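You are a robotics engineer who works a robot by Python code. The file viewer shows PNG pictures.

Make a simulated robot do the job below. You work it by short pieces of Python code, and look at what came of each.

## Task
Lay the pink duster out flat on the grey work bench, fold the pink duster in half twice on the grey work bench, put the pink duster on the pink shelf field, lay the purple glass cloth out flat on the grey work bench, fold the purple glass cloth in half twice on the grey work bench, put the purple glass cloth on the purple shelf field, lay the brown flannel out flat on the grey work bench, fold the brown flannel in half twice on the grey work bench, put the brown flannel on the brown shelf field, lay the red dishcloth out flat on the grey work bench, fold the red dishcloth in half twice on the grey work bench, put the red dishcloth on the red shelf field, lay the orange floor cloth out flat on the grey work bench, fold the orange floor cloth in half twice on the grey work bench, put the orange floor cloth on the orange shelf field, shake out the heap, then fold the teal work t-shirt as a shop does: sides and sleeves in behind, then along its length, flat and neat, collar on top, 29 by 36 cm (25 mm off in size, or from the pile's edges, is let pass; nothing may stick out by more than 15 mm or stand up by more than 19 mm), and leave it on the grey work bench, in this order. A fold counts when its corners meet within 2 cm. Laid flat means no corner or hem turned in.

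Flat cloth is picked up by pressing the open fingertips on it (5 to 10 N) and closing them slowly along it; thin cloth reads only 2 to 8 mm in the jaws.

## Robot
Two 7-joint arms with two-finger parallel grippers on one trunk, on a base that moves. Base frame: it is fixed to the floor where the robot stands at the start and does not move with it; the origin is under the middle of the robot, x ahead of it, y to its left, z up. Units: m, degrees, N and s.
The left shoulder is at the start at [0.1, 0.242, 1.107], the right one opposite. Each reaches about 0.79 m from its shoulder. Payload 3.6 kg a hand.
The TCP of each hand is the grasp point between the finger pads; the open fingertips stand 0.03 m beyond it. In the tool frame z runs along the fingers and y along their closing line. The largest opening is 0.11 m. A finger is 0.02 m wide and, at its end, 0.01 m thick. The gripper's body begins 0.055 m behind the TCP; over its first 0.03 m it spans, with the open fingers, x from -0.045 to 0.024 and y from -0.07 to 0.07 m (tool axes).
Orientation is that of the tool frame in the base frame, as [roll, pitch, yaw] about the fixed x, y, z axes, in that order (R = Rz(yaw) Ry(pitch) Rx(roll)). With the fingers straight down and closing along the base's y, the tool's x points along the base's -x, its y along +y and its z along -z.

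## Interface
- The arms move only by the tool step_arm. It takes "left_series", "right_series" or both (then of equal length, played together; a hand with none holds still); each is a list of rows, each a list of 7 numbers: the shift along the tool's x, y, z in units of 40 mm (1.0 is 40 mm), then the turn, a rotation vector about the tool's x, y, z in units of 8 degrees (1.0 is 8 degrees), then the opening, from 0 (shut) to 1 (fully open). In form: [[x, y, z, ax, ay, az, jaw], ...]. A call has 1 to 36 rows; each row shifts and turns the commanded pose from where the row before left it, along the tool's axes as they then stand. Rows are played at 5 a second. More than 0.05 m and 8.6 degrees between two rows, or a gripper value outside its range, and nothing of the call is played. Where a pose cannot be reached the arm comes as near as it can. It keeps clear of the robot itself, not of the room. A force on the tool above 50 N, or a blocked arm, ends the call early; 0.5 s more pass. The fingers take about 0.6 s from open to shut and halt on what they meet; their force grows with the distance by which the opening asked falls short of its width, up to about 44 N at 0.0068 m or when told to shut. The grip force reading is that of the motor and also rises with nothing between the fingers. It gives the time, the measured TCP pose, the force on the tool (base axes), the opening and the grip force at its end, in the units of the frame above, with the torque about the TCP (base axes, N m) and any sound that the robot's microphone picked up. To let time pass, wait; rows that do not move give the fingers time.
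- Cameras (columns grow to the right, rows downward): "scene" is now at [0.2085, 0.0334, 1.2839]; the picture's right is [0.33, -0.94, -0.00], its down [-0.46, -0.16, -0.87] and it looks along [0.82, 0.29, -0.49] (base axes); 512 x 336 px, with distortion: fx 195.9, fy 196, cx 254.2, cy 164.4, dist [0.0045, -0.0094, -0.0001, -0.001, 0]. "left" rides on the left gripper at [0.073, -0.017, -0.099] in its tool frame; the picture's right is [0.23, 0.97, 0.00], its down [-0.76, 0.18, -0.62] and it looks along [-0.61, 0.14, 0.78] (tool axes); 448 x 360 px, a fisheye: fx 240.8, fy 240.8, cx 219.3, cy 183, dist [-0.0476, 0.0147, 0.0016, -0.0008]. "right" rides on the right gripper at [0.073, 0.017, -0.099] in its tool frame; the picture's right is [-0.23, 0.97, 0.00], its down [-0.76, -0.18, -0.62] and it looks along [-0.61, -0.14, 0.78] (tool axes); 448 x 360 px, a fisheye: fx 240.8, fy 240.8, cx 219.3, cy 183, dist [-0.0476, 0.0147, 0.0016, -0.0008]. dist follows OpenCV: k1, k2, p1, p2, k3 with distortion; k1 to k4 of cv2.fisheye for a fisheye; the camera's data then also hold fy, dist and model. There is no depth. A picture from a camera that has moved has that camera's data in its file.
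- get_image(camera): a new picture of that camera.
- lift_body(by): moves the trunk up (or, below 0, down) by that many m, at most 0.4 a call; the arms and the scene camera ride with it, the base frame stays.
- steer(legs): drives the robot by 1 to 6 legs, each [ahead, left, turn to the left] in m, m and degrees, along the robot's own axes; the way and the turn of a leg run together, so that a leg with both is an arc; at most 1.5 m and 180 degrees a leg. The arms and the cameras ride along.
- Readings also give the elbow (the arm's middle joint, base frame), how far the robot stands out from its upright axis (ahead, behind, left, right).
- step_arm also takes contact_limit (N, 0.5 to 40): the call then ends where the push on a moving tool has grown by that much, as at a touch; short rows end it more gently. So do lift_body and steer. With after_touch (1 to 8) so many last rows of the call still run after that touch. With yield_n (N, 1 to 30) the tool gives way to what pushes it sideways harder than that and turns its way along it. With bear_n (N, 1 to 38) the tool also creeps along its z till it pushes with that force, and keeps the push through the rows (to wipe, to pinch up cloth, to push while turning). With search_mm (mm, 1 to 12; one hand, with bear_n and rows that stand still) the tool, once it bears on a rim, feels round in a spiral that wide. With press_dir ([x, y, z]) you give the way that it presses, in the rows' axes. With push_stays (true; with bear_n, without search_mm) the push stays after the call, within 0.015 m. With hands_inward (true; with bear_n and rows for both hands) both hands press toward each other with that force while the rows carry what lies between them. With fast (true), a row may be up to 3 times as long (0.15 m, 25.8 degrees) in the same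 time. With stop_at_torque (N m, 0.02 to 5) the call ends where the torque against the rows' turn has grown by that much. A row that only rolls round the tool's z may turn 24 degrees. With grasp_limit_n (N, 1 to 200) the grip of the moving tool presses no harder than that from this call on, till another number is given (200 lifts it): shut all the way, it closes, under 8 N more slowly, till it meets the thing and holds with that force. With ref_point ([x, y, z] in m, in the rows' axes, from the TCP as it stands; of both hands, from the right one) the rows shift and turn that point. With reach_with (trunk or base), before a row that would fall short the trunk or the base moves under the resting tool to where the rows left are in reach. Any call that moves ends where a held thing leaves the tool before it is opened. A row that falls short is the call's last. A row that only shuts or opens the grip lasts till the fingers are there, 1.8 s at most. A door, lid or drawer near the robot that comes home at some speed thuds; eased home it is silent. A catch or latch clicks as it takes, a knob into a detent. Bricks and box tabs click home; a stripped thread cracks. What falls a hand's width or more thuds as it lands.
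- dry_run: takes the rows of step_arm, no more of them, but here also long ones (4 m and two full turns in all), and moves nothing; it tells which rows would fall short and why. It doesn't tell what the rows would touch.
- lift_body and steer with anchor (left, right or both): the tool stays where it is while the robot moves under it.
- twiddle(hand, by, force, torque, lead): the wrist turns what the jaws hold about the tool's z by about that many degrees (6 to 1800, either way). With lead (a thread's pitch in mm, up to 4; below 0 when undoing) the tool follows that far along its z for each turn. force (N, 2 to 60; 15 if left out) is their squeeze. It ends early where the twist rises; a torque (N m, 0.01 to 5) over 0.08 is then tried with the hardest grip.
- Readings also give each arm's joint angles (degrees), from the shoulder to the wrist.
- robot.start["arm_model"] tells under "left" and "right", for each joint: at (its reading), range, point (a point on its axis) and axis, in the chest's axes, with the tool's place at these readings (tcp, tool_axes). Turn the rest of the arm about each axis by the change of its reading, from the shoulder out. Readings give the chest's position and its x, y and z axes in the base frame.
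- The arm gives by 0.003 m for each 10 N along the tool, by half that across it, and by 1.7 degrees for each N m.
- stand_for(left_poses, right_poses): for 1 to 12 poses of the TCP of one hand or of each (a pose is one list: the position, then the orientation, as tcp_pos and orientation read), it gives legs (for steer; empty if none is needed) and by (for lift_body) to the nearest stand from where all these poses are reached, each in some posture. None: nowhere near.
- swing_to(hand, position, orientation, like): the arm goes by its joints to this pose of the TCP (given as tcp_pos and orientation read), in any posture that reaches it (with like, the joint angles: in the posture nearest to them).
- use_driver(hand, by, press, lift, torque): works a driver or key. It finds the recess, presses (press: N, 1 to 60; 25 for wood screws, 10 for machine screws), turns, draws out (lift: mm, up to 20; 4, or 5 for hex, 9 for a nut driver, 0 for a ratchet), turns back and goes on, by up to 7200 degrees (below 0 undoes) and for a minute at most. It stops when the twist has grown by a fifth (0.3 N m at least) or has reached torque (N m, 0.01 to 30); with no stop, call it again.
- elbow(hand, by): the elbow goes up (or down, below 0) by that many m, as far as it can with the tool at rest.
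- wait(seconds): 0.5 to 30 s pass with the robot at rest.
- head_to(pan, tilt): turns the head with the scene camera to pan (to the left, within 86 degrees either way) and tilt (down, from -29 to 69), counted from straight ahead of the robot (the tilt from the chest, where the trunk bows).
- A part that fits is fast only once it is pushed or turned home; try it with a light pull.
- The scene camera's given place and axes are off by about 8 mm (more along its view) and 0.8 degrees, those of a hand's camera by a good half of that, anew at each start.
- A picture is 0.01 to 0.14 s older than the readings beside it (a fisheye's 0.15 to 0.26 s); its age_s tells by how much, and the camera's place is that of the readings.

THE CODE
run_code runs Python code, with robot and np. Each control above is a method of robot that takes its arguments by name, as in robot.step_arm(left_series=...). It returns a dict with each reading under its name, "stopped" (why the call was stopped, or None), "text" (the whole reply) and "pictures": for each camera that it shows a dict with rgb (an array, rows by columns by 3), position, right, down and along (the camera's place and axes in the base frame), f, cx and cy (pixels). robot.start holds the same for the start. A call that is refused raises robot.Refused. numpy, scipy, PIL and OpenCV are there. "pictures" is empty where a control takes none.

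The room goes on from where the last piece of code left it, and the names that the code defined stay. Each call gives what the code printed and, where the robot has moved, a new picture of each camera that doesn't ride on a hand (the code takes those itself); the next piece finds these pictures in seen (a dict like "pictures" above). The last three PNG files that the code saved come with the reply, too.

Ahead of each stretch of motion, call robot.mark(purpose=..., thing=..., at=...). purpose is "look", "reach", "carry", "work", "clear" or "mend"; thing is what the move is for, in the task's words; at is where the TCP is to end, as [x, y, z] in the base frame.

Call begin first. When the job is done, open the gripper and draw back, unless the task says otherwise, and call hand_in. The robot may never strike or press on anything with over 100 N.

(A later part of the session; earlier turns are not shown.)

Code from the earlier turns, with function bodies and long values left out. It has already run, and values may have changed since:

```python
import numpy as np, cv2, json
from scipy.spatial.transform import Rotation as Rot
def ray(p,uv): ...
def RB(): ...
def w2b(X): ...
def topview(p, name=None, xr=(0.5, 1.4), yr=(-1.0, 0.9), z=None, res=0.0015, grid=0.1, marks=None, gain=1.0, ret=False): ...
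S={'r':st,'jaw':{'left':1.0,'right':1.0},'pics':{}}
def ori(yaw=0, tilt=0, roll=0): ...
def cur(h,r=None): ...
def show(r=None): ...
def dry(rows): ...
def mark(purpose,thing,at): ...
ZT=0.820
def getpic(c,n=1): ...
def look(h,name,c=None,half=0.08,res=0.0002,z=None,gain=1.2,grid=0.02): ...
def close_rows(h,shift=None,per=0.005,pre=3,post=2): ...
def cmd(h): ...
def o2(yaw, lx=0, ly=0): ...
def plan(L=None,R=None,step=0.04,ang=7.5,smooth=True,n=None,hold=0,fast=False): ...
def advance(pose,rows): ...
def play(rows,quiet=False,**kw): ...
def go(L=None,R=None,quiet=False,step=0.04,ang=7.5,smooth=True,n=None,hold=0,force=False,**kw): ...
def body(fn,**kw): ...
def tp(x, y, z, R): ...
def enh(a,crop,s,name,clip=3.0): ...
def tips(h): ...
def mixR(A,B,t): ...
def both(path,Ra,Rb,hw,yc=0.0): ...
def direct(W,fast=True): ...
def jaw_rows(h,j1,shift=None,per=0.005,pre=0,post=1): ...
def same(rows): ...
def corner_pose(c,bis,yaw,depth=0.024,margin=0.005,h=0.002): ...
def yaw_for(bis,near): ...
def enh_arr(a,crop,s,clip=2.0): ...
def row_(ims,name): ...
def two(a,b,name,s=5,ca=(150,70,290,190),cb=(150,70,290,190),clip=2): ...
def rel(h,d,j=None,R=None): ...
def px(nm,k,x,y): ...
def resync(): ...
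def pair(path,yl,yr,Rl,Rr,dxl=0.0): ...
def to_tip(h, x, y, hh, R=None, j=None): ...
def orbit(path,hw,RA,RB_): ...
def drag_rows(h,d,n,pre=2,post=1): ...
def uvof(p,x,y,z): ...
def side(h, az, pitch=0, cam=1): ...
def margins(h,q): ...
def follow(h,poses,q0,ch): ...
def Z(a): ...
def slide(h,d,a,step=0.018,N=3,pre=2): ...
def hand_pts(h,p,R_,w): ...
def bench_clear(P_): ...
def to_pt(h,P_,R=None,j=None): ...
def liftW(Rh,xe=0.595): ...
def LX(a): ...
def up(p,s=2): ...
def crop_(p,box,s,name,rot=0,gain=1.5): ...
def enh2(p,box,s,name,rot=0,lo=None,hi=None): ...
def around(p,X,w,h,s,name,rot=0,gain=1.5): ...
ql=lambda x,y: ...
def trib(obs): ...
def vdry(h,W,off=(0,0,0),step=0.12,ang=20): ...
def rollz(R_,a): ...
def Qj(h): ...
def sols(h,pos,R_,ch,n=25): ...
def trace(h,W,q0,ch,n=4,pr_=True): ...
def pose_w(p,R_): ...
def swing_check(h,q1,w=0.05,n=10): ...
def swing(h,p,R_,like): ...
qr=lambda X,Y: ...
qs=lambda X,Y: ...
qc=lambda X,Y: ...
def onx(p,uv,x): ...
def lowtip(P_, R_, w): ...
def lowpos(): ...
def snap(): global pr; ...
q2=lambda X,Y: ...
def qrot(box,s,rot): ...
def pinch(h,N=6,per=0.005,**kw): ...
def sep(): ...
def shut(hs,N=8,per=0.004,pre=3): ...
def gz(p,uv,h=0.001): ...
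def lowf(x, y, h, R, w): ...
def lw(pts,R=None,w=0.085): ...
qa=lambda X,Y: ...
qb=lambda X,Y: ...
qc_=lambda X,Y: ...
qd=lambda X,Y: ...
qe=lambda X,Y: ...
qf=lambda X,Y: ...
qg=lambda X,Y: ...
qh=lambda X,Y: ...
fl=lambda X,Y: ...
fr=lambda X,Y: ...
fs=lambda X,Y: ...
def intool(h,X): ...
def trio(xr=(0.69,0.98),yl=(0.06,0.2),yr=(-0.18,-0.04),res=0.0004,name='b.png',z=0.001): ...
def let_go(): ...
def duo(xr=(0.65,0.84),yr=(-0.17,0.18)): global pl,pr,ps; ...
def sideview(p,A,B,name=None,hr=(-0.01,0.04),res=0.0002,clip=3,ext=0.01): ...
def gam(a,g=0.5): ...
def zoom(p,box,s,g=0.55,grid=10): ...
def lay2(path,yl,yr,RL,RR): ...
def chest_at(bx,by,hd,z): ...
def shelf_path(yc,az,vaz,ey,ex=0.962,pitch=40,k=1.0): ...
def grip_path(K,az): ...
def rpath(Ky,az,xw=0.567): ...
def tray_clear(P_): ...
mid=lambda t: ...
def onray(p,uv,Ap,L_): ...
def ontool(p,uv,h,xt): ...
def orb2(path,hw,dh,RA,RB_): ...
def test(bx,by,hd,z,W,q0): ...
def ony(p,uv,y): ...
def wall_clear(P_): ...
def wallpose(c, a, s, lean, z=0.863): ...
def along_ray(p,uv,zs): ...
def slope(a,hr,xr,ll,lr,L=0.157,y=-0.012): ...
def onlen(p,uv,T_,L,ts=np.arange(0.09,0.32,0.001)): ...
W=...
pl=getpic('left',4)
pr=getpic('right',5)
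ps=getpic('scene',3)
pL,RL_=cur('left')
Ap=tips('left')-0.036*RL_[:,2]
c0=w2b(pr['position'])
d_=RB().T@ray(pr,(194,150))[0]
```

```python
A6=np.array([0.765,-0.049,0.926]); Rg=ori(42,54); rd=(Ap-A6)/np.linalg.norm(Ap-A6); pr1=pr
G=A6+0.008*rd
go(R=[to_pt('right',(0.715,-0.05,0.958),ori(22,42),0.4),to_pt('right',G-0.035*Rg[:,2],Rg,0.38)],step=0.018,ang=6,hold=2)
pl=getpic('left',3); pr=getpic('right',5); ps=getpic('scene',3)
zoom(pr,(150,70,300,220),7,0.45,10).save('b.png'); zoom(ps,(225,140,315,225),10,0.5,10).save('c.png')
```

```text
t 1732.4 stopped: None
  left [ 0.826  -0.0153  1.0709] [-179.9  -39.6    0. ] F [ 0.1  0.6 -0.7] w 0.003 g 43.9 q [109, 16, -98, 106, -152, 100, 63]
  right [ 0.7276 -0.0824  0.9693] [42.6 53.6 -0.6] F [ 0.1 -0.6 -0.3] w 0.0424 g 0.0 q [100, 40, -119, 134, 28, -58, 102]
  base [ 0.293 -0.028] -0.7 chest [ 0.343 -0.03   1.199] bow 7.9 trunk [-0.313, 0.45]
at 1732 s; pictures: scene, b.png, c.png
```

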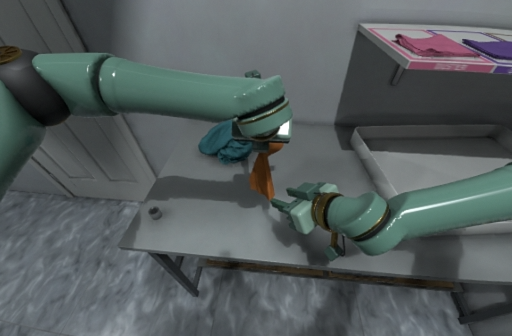

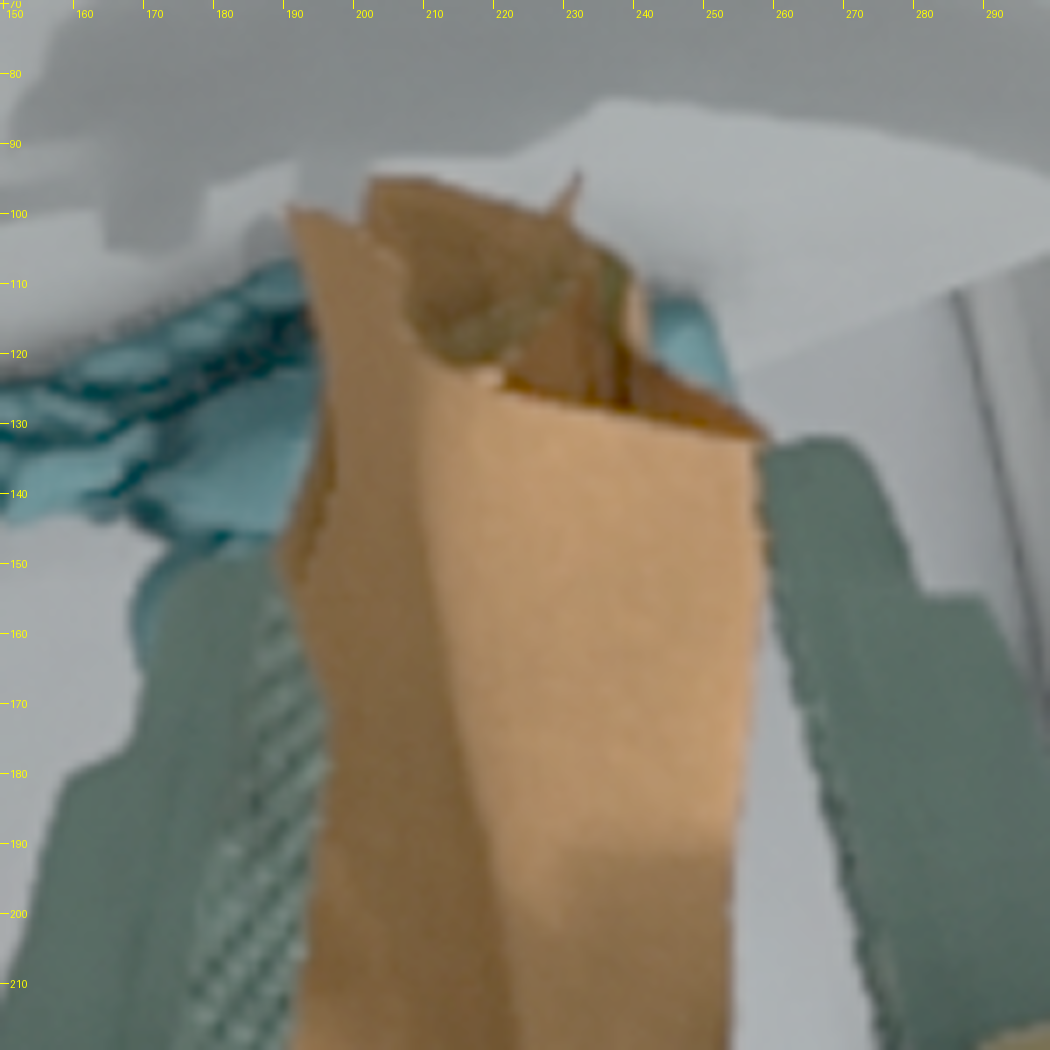

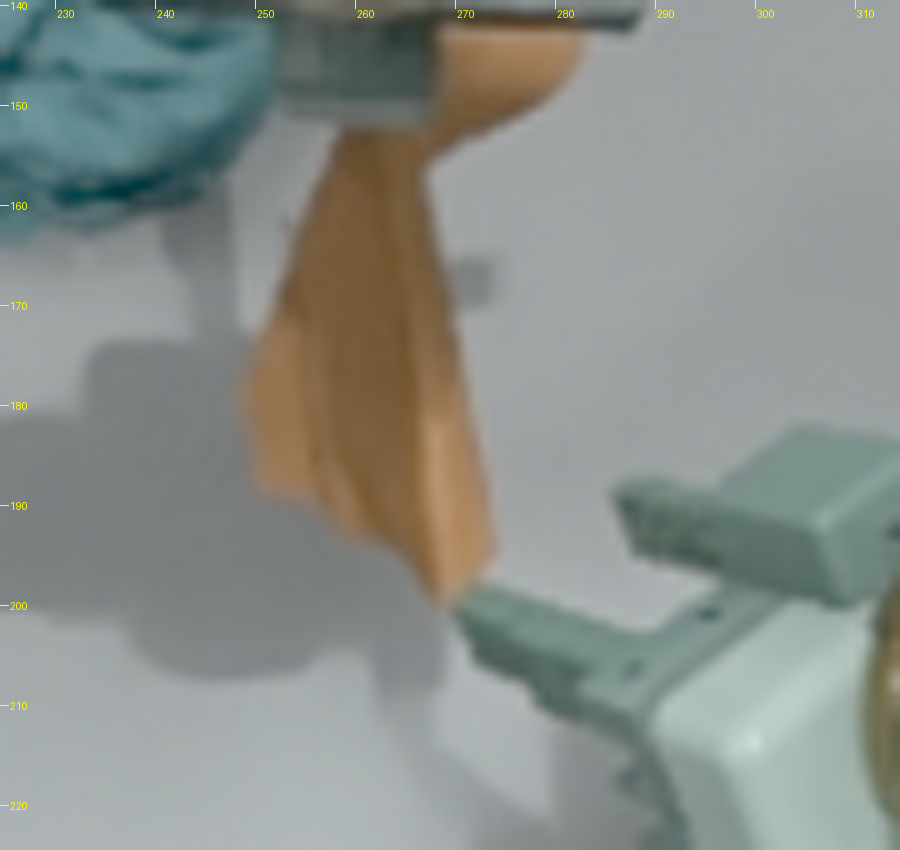

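```python
for n_,a,b in(('apex',(258.5,132),(268.5,200.5)),('bend',(213,121),(274,195)),('leftL',(241,119),(264,194))):
    X,e=trib([(pr,a),(ps,b)]); print(n_,X,e,round(np.linalg.norm(X-Ap),3),np.round(uvof(pr1,*X)),intool('right',X))
print(trib([(pr,(213,121)),(pr1,(194,150))]))
for b in[(222,138),(215,141),(228,135),(194,150)]: print(b,trib([(pr,(258.5,132)),(pr1,b)]))
pr=getpic('right',12)
zoom(pr,(185,85,270,145),14,0.42,10).save('b.png'); zoom(pr1,(185,112,270,165),14,0.42,10).save('a.png')
```

```text
apex [ 0.7397 -0.0359  0.9377] [0.4 0.1] 0.162 [202. 146.] [0.0015 0.0266 0.021 ]
bend [ 0.7699 -0.0507  0.9209] [0.3 0.1] 0.167 [193. 147.] [ 0.0077 -0.0046  0.0411]
leftL [ 0.7707 -0.0231  0.9199] [1.2 0.4] 0.164 [221. 141.] [-0.0029  0.0154  0.057 ]
(array([ 0.7714, -0.0504,  0.9218]), array([1.6, 1.2]))
(222, 138) (array([ 0.7522, -0.0207,  0.9314]), array([4.9, 4.4]))
(215, 141) (array([ 0.7479, -0.0262,  0.9337]), array([3.2, 2.8]))
(228, 135) (array([ 0.7559, -0.0159,  0.9292]), array([6.5, 6. ]))
(194, 150) (array([ 0.7355, -0.0415,  0.9403]), array([2.2, 1.9]))
at 1732 s; pictures: b.png, a.png
```

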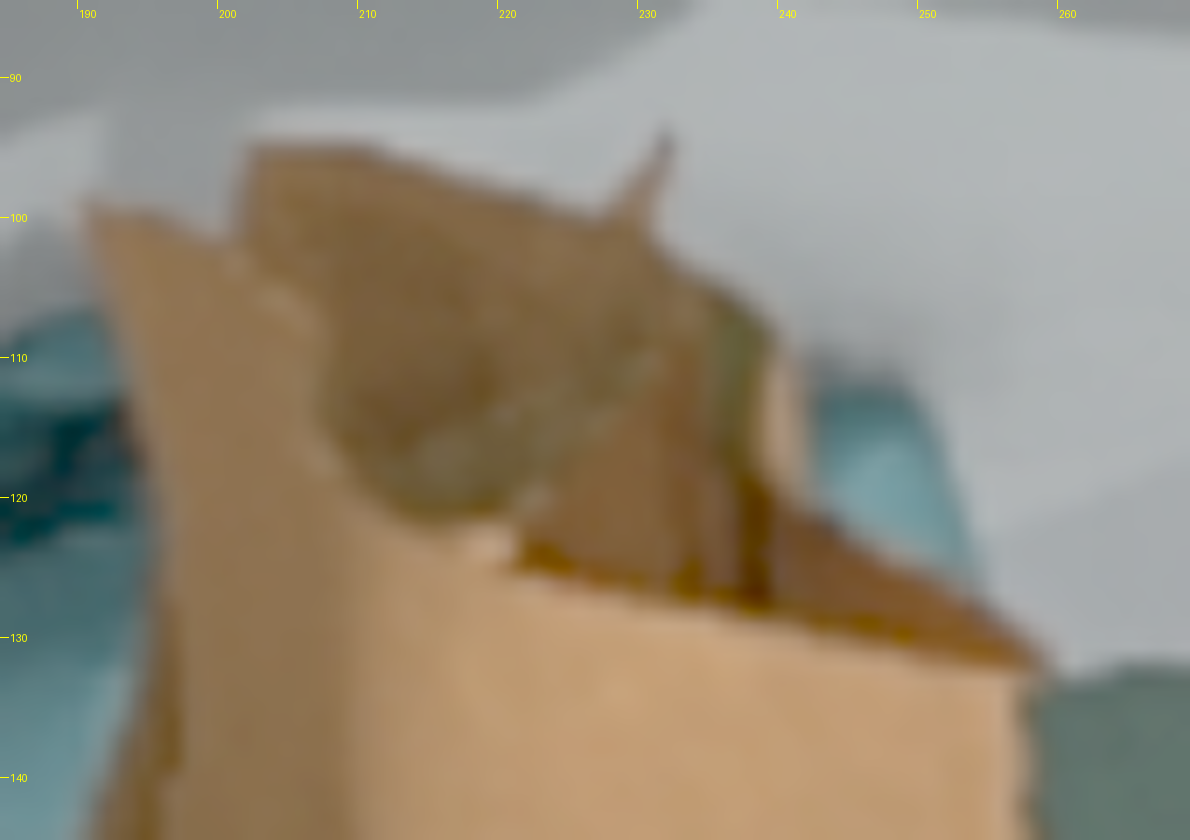

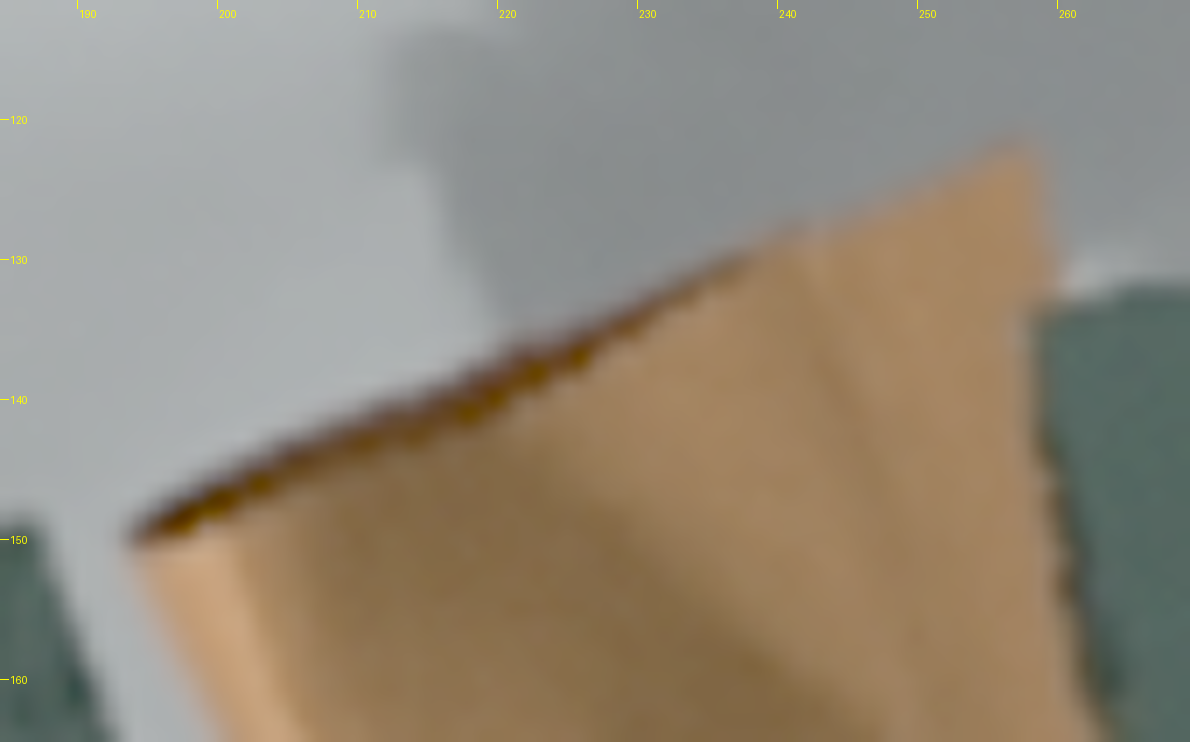

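```python
tl=tips('left'); a=30; A6=tl+Z(a)@(np.array([0.7397,-0.0359,0.9377])-tl); Ap2=tl+Z(a)@(Ap-tl); rd=(Ap2-A6)/np.linalg.norm(Ap2-A6)
Rg=ori(32,56); G=A6+0.010*rd; print(A6,Rg[:,2]@rd)
R_=cur('right')[1]
go(L=[to_pt('left',tl,Z(a*0.3)@cmd('left')[1],0),to_pt('left',tl,Z(a)@cmd('left')[1],0)],R=[to_pt('right',(0.735,-0.092,0.962),ori(37,55),0.42),to_pt('right',G-0.018*Rg[:,2],Rg,0.45)],step=0.012,ang=4,hold=5)
pr=getpic('right',8); ps=getpic('scene',3)
zoom(pr,(160,80,290,200),8,0.45,10).save('b.png'); zoom(ps,(235,140,325,225),10,0.5,10).save('c.png')
```

```text
[ 0.76415316 -0.08582608  0.9377    ] -0.050406549335306694
t 1735.1 stopped: None
  left [ 0.828  -0.0252  1.0696] [-150.2  -39.8   -0.3] F [-0.2 -0.5 -0.6] w 0.003 g 43.7 q [116, 1, -107, 90, -144, 113, 81]
  right [ 0.7344 -0.104   0.9733] [32.2 55.7 -0.4] F [-1.  -0.3 -1. ] w 0.0488 g 0.0 q [96, 41, -116, 136, 29, -71, 112]
  base [ 0.293 -0.028] -0.7 chest [ 0.343 -0.03   1.201] bow 7.8 trunk [-0.313, 0.45]
at 1735 s; pictures: scene, b.png, c.png
```

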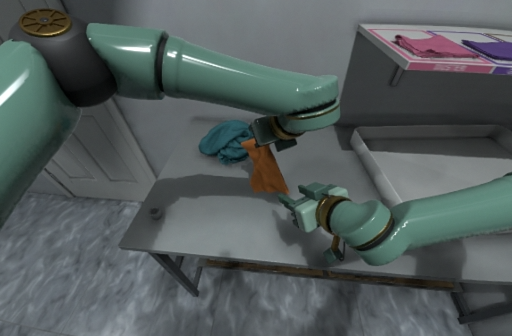

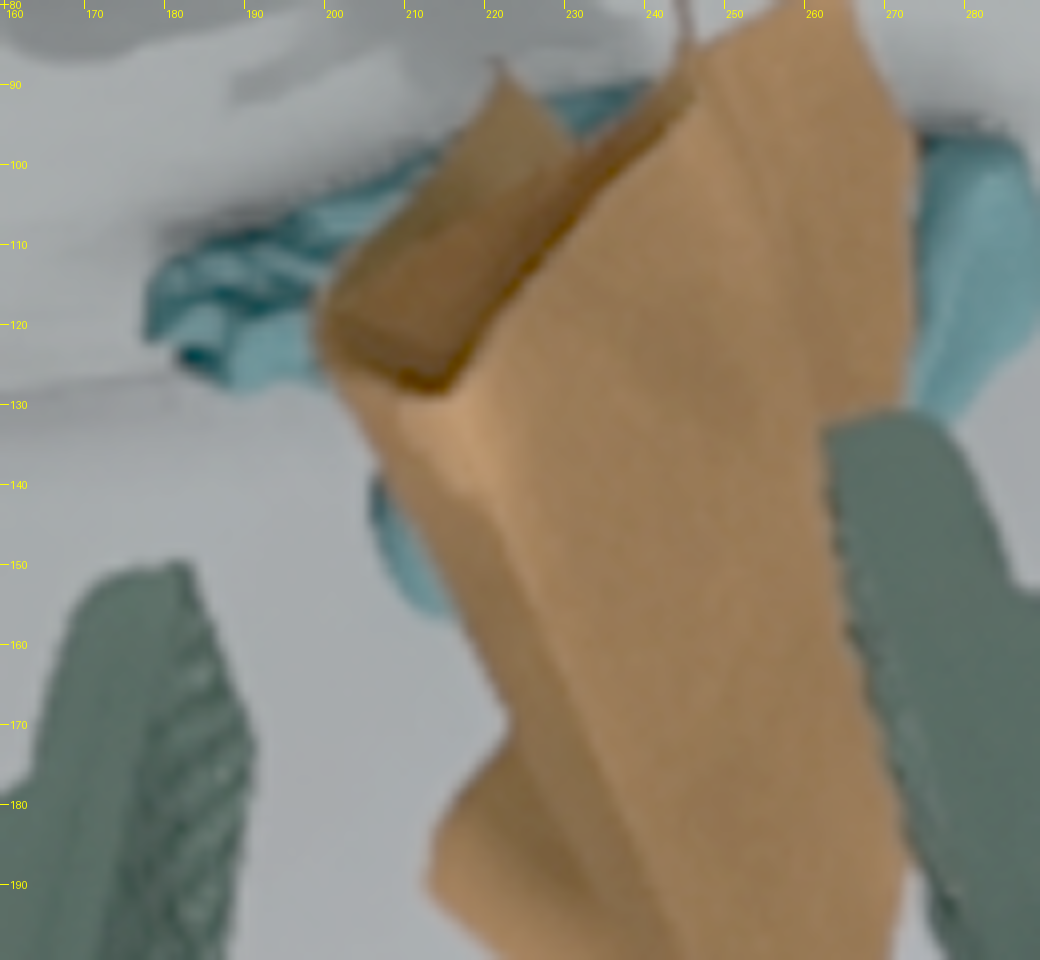

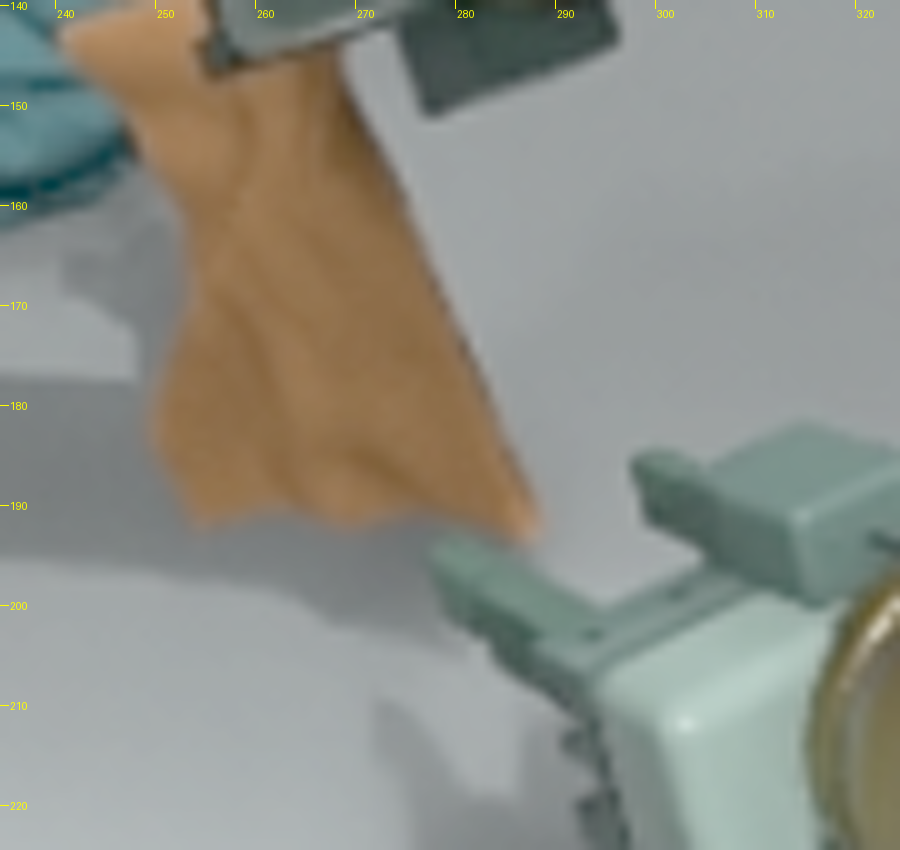

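```python
A6,e=trib([(pr,(214,129)),(ps,(287.5,194))]); print(A6,e,intool('right',A6))
rd=(Ap2-A6)/np.linalg.norm(Ap2-A6)
Rg=ori(43,58); G=A6+0.012*rd+0.035*Rg[:,2]; print(Rg[:,2]@rd)
mark('mend','orange floor cloth',tp(*G,Rg))
go(R=[to_pt('right',G-0.03*Rg[:,2],ori(40,57),0.45),to_pt('right',G,Rg,0.45)],step=0.012,ang=4,hold=4)
pr=getpic('right',8); ps=getpic('scene',3)
zoom(pr,(160,80,290,200),8,0.42,10).save('b.png'); zoom(ps,(235,140,325,225),10,0.5,10).save('c.png')
```

```text
[ 0.7652 -0.0863  0.9374] [2.6 0.7] [ 0.0097 -0.0011  0.0195]
-0.009437388587025697
t 1737.1 stopped: None
  left [ 0.828  -0.0252  1.0696] [-150.2  -39.8   -0.3] F [ 0.6  0.2 -0.5] w 0.003 g 44.4 q [116, 1, -107, 90, -144, 113, 81]
  right [ 0.7722 -0.078   0.9458] [43.3 57.6 -0.4] F [ 0.4  0.7 -0.2] w 0.0488 g 0.0 q [96, 38, -118, 123, 16, -48, 102]
  base [ 0.293 -0.028] -0.7 chest [ 0.344 -0.03   1.197] bow 7.9 trunk [-0.313, 0.45]
at 1737 s; pictures: scene, b.png, c.png
```

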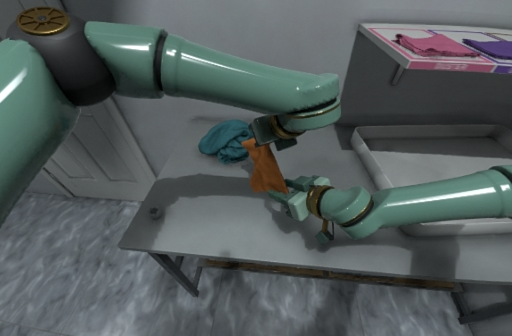

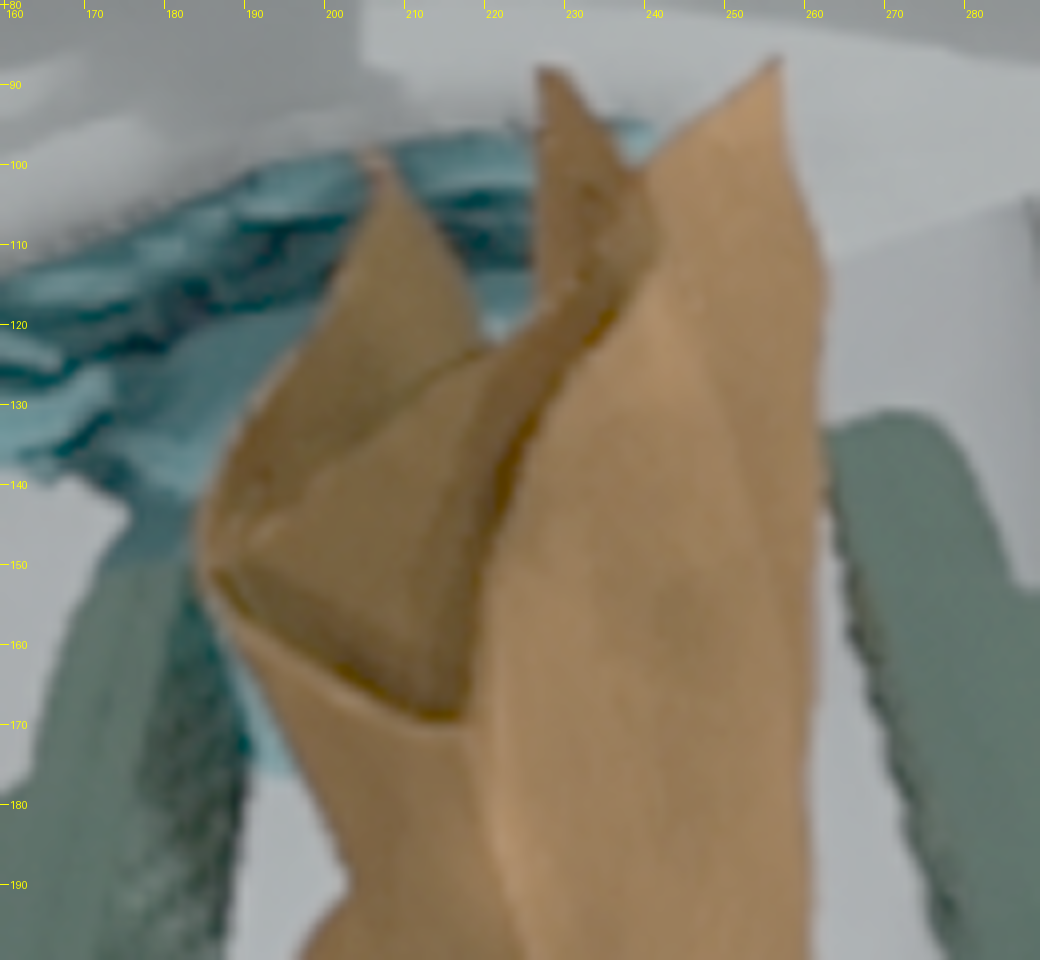

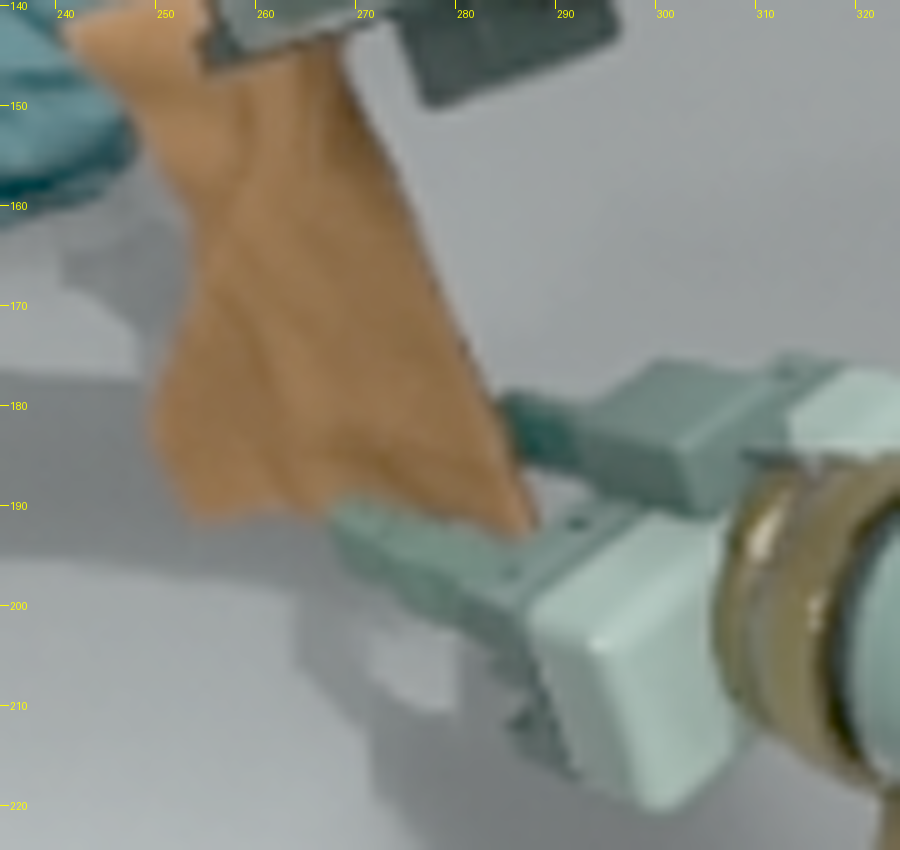

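```python
print(ontool(pr,(217,169),'right',0.01))
R_=cur('right')[1]
play({'right':close_rows('right',shift=R_@np.array([0.002,-0.003,0.0]),per=0.006,pre=0,post=2)})
pr=getpic('right',8); ps=getpic('scene',3)
zoom(pr,(160,80,290,200),8,0.42,10).save('b.png'); print(sep(),tips('left'),tips('right'))
```

```text
[ 0.01   -0.0018 -0.0303]
t 1740.7 stopped: None
  left [ 0.8281 -0.0253  1.0695] [-150.2  -39.8   -0.3] F [-0.6  0.1 -0.5] w 0.003 g 43.9 q [116, 1, -107, 90, -144, 113, 81]
  right [ 0.7744 -0.0813  0.9435] [42.8 57.6  0. ] F [-0.1 -0.1  0.2] w 0.0037 g 44.2 q [96, 39, -118, 122, 16, -47, 101]
  base [ 0.293 -0.028] -0.7 chest [ 0.344 -0.03   1.197] bow 7.9 trunk [-0.313, 0.45]
0.13850091117836422 [ 0.84463818 -0.01563394  1.04645181] [ 0.79297022 -0.06406523  0.9274252 ]
at 1741 s; pictures: scene, b.png
```

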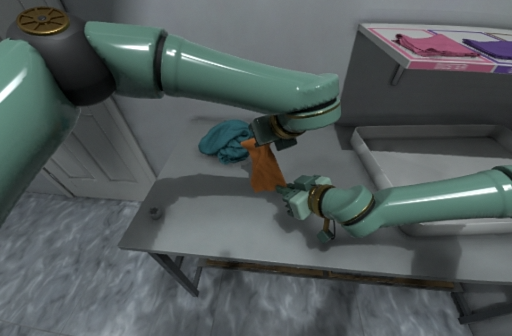

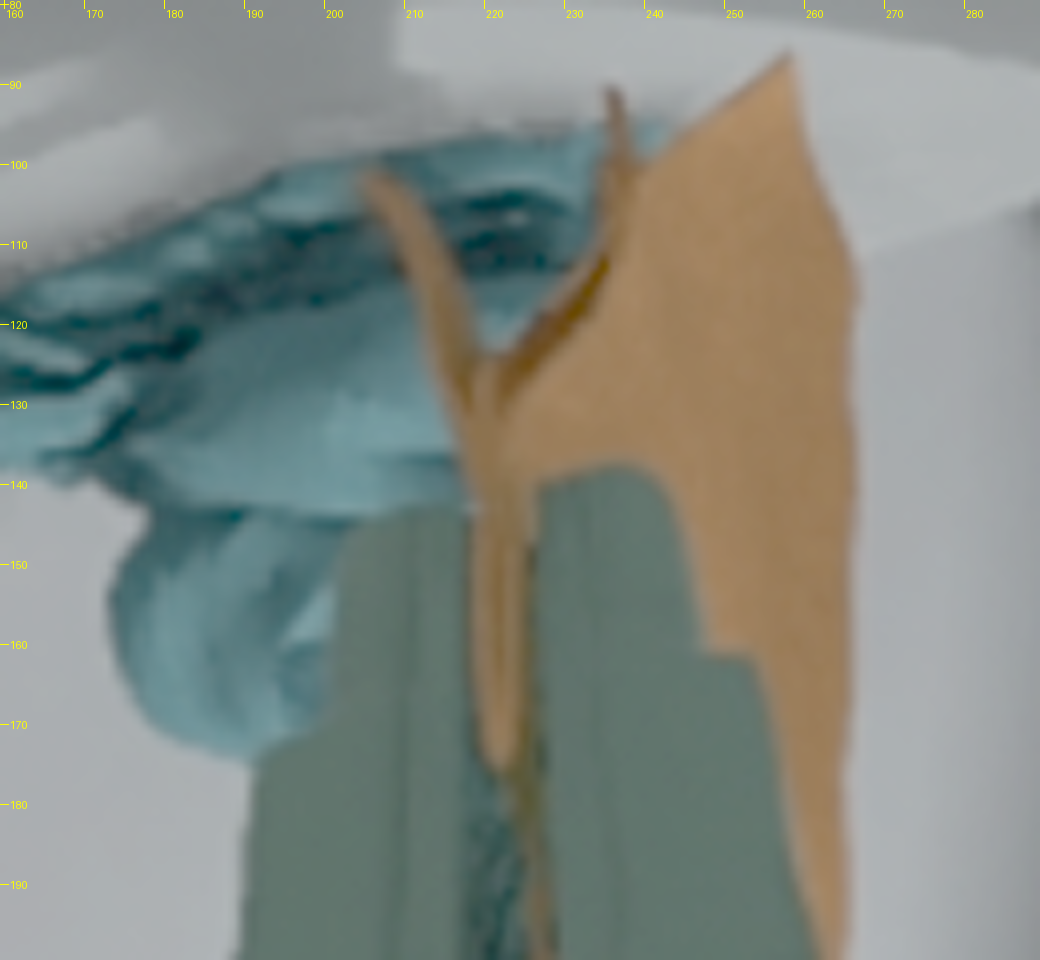

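```python
S['cmd']={}
pl_=tips('left')-0.02*cur('left')[1][:,2]; pr_=tips('right')-0.02*cur('right')[1][:,2]; Lp=np.linalg.norm(pl_-pr_); print(Lp,(pl_+pr_)/2)
def book(x,y,h,az,el,lx,ll,lr,Lp,daz=0):
    A=Rot.from_rotvec(np.radians([0,-lx,0])).as_matrix()
    d=Z(az)@np.array([np.cos(np.radians(el)),0,np.sin(np.radians(el))]); c=np.array([x,y,ZT+h])
    Rl_=A@Z(az+daz)@o2(180,ll); Rr_=A@Z(az)@o2(0,lr)
    return (tp(*(c+d*Lp/2+0.02*Rl_[:,2]),Rl_),Rl_,0),(tp(*(c-d*Lp/2+0.02*Rr_[:,2]),Rr_),Rr_,0)
YC=-0.015
Q=[book(0.79,-0.04,0.175,52,42,0,28,41,Lp,-8),book(0.755,-0.03,0.168,65,22,-2,13,21,Lp,-4),book(0.705,-0.02,0.16,79,7,-7,2,6,Lp,-1),book(0.655,YC,0.15,88,1,-13,-2,0,Lp),book(0.615,YC,0.135,90,0,-17,-2,-1,Lp),book(0.60,YC,0.11,90,0,-18,-2,-1,Lp)]
W=dict(L=[q[0] for q in Q],R=[q[1] for q in Q])
mark('work','orange floor cloth',W['L'][-1][0])
r=go(**W,step=0.022,ang=5,hold=3)
print(r['left_mean force'],r['right_mean force'])
pl=getpic('left',3); pr=getpic('right',3); ps=getpic('scene',3)
row_([zoom(pl,(170,60,300,200),6,0.45,10),zoom(pr,(150,60,280,200),6,0.45,10)],'a.png'); zoom(ps,(180,220,330,320),7,0.5,0).save('b.png')
```

```text
0.14478196617376124 [ 0.80708056 -0.04881287  0.9999795 ]
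t 1745.8 stopped: None
  left [0.6037 0.0585 0.9418] [-89.4   2.1 -17.8] F [ 0.4 -2.9 -0.3] w 0.003 g 43.9 q [76, 32, -82, 123, -128, 116, 142]
  right [ 0.603  -0.0876  0.9402] [90.4 -0.8 17.9] F [-0.6  2.4 -0.9] w 0.0037 g 43.5 q [118, 13, -126, 117, 135, -65, 10]
  base [ 0.293 -0.028] -0.7 chest [ 0.343 -0.03   1.2  ] bow 7.9 trunk [-0.313, 0.45]
[1.3, -1.7, 0.0] [-1.41, 1.66, -0.7]
at 1746 s; pictures: scene, a.png, b.png
```

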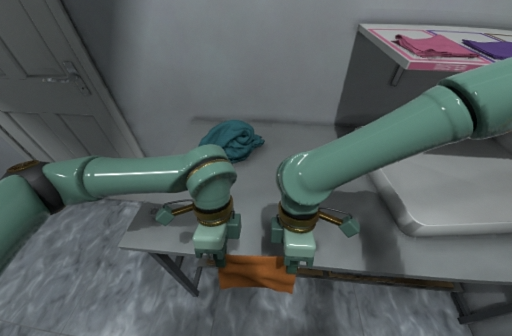

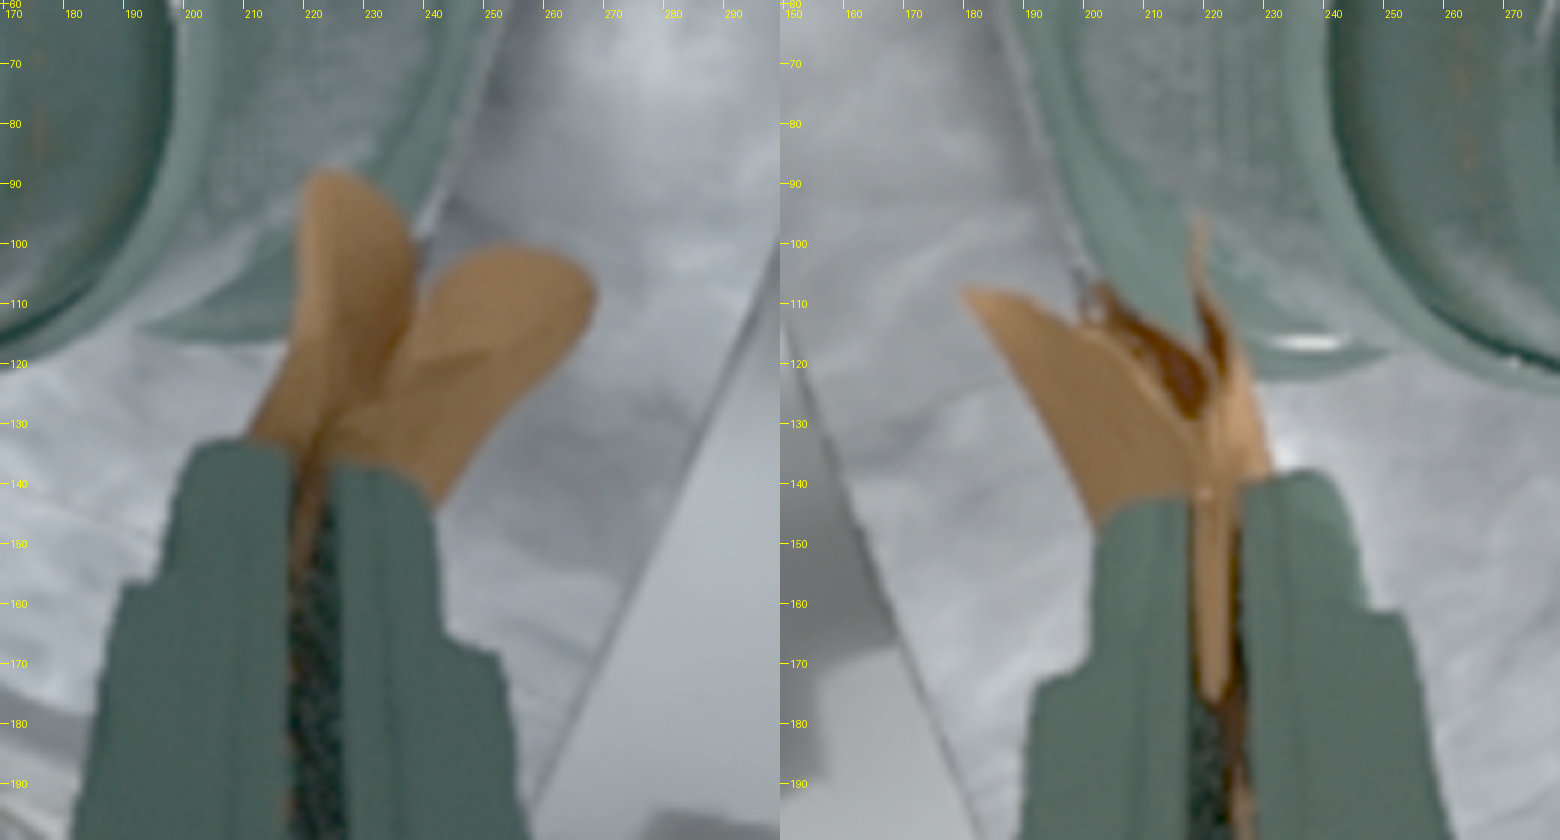

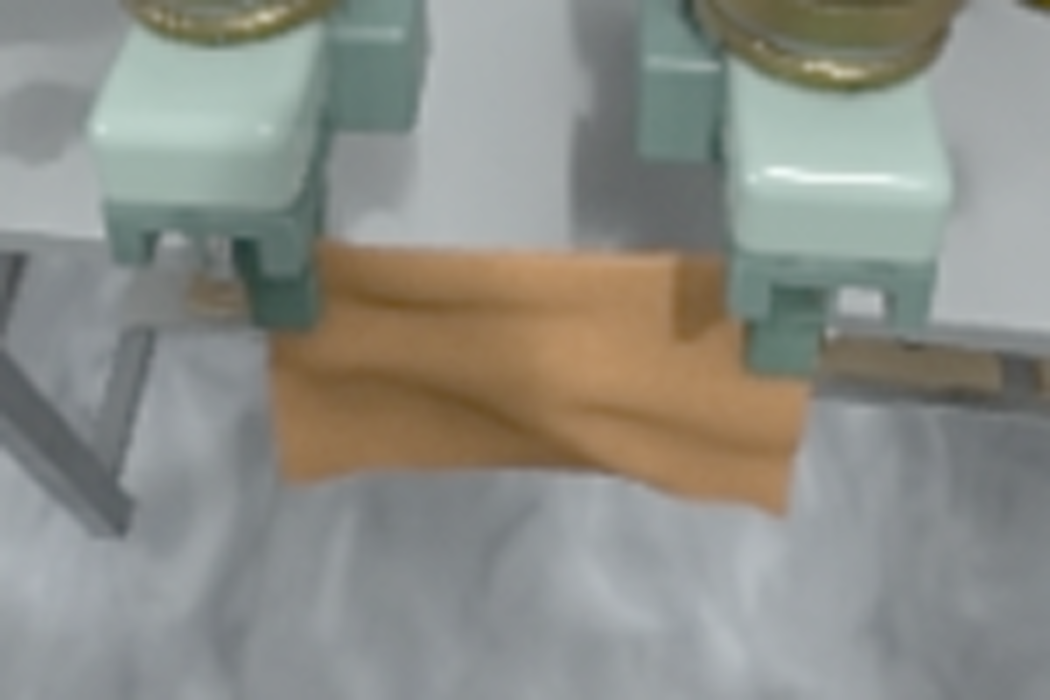

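```python
import linecache
pl=getpic('left',3); pr=getpic('right',3); ps=getpic('scene',3)
row_([zoom(pl,(60,0,400,300),2,0.5,0),zoom(pr,(60,0,400,300),2,0.5,0)],'a.png'); zoom(ps,(0,0,512,336),2,0.7,0).save('b.png')
show()
```

```text
t 1745.8 stopped: None
  left [0.6037 0.0585 0.9418] [-89.4   2.1 -17.8] F [ 0.4 -2.9 -0.3] w 0.003 g 43.9 q [76, 32, -82, 123, -128, 116, 142]
  right [ 0.603  -0.0876  0.9402] [90.4 -0.8 17.9] F [-0.6  2.4 -0.9] w 0.0037 g 43.5 q [118, 13, -126, 117, 135, -65, 10]
  base [ 0.293 -0.028] -0.7 chest [ 0.343 -0.03   1.2  ] bow 7.9 trunk [-0.313, 0.45]
at 1746 s; pictures: a.png, b.png
```

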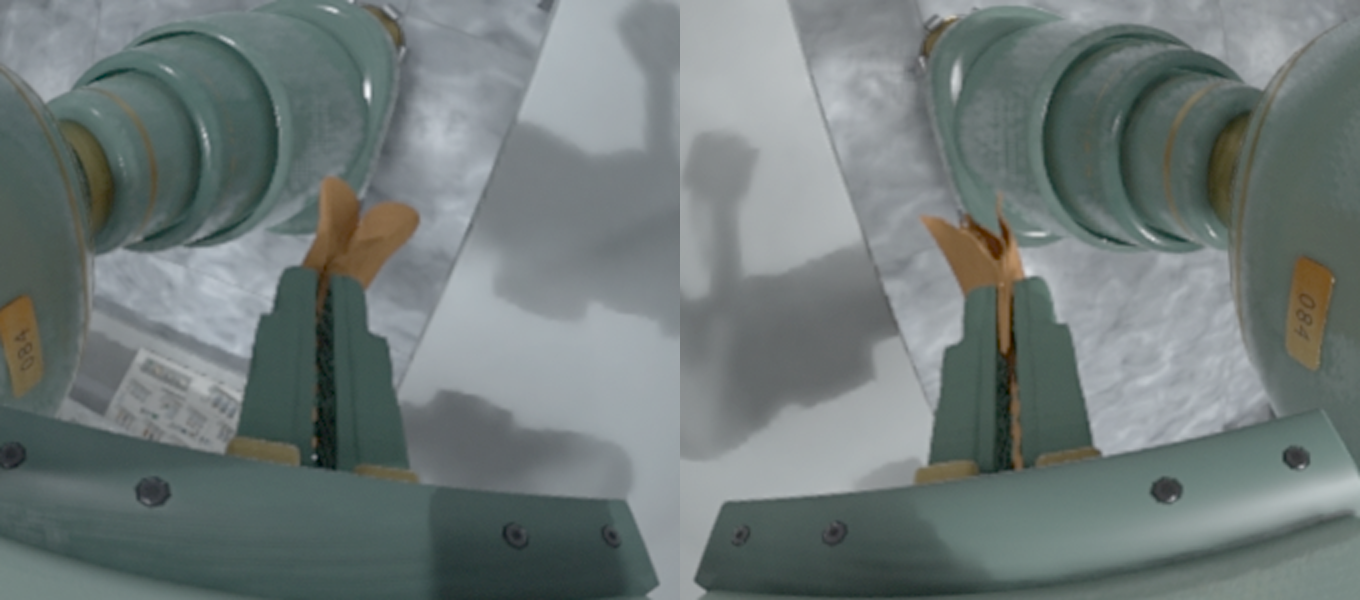

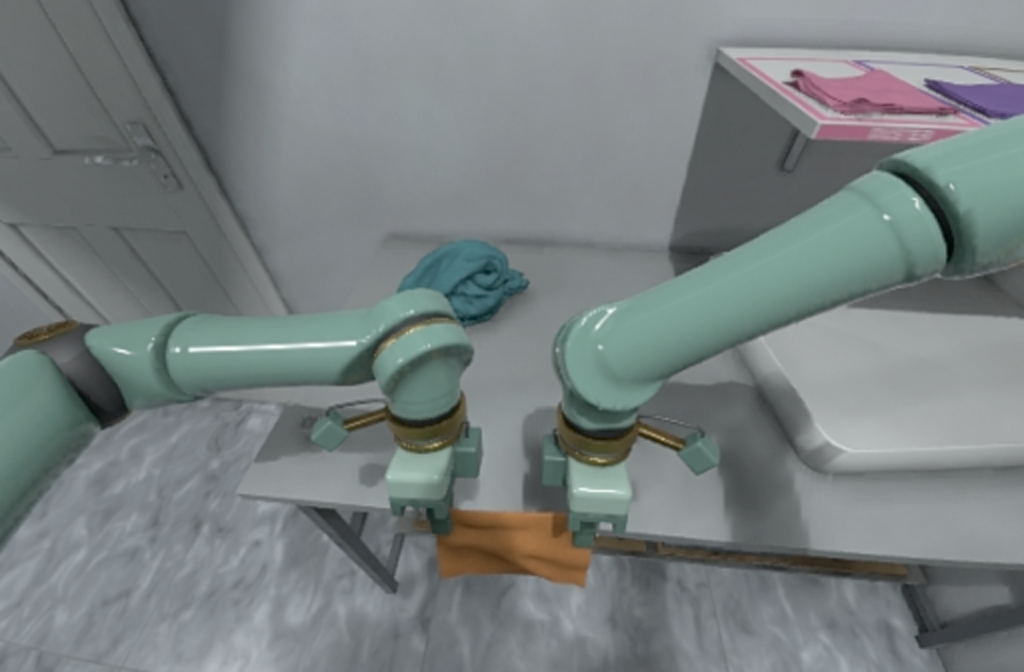

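```python
Lq=Lp-0.0015
def laypath(lean,xe):
    # tips (x,h,lean) -> patch centre 2 cm up the fingers
    P=[(0.592,0.06,-20),(0.625,0.042,-26),(0.675,0.028,-33),(xe-0.03,0.018,lean+2),(xe,0.013,lean)]
    Q=[book(x-0.02*np.sin(np.radians(l)),YC,h+0.02*np.cos(np.radians(l)),90,0,l,-2,-1,Lq) for x,h,l in P]
    return dict(L=[q[0] for q in Q],R=[q[1] for q in Q])
for lean,xe in[(-44,0.75),(-42,0.75),(-40,0.75),(-38,0.75),(-44,0.74)]:
    W=laypath(lean,xe); rows=plan(**W,step=0.02,ang=5); print(lean,xe,len(rows['left']),dry(rows)[:200])
    print([np.round(bench_clear(hand_pts(h,W[k][-1][0],W[k][-1][1],0.014))[0],4) for h,k in(('left','L'),('right','R'))])
```

```text
-44 0.75 11 right hand would fall short: row 11 (row 11: joint 5 at its end (1 is at the shoulder); short by 0.006 m and 0.0 degrees; the last pose is in reach with the trunk moved by -0.1 m; with reach_with the 
[np.float64(0.0009), np.float64(0.0011)]
-42 0.75 11 every row is in reach
[np.float64(0.0014), np.float64(0.0015)]
-40 0.75 11 every row is in reach
[np.float64(0.0018), np.float64(0.0019)]
-38 0.75 11 every row is in reach
[np.float64(0.0023), np.float64(0.0024)]
-44 0.74 10 every row is in reach
[np.float64(0.0009), np.float64(0.0011)]
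at 1746 s; pictures: scene
```

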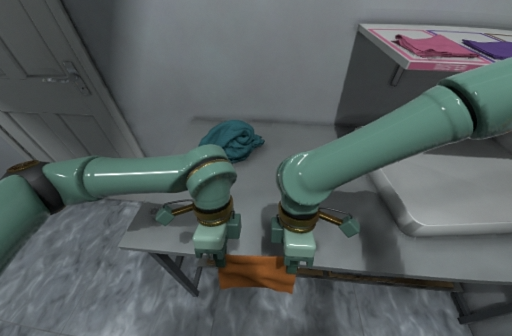

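```python
def laypath(lean,xe):
    P=[(0.592,0.06,-20),(0.625,0.042,-26),(0.675,0.028,-33),(xe-0.03,0.019,lean+2),(xe,0.0155,lean)]
    Q=[book(x-0.02*np.sin(np.radians(l)),YC,h+0.02*np.cos(np.radians(l)),90,0,l,-2,-1,Lq) for x,h,l in P]
    return dict(L=[q[0] for q in Q],R=[q[1] for q in Q])
W=laypath(-41,0.75)
mark('work','orange floor cloth',W['L'][-1][0])
r=go(**W,step=0.016,ang=5,hold=2)
pl=getpic('left',3); pr=getpic('right',3); ps=getpic('scene',3)
row_([zoom(pl,(130,40,330,220),3.5,0.5,20),zoom(pr,(120,40,320,220),3.5,0.5,20)],'a.png')
topview(ps,'b.png',xr=(0.60,0.84),yr=(-0.16,0.13),res=0.0003,grid=0.02,gain=1.4,z=ZT+0.004); print(tips('left'),tips('right'))
```

```text
t 1749.5 stopped: None
  left [0.7702 0.0578 0.8599] [-88.5   1.5 -41.2] F [ 0.3 -0.9 -0.3] w 0.003 g 44.0 q [81, 5, -99, 41, -113, 128, 82]
  right [ 0.7704 -0.0859  0.8584] [91.1 -0.7 40.9] F [-0.2  0.1  2.2] w 0.0037 g 43.6 q [80, -8, -102, 23, 162, -135, -9]
  base [ 0.293 -0.028] -0.7 chest [ 0.343 -0.03   1.2  ] bow 7.8 trunk [-0.313, 0.45]
[0.75048097 0.05667702 0.83733529] [ 0.75079815 -0.08657481  0.83572609]
at 1750 s; pictures: scene, a.png, b.png
```

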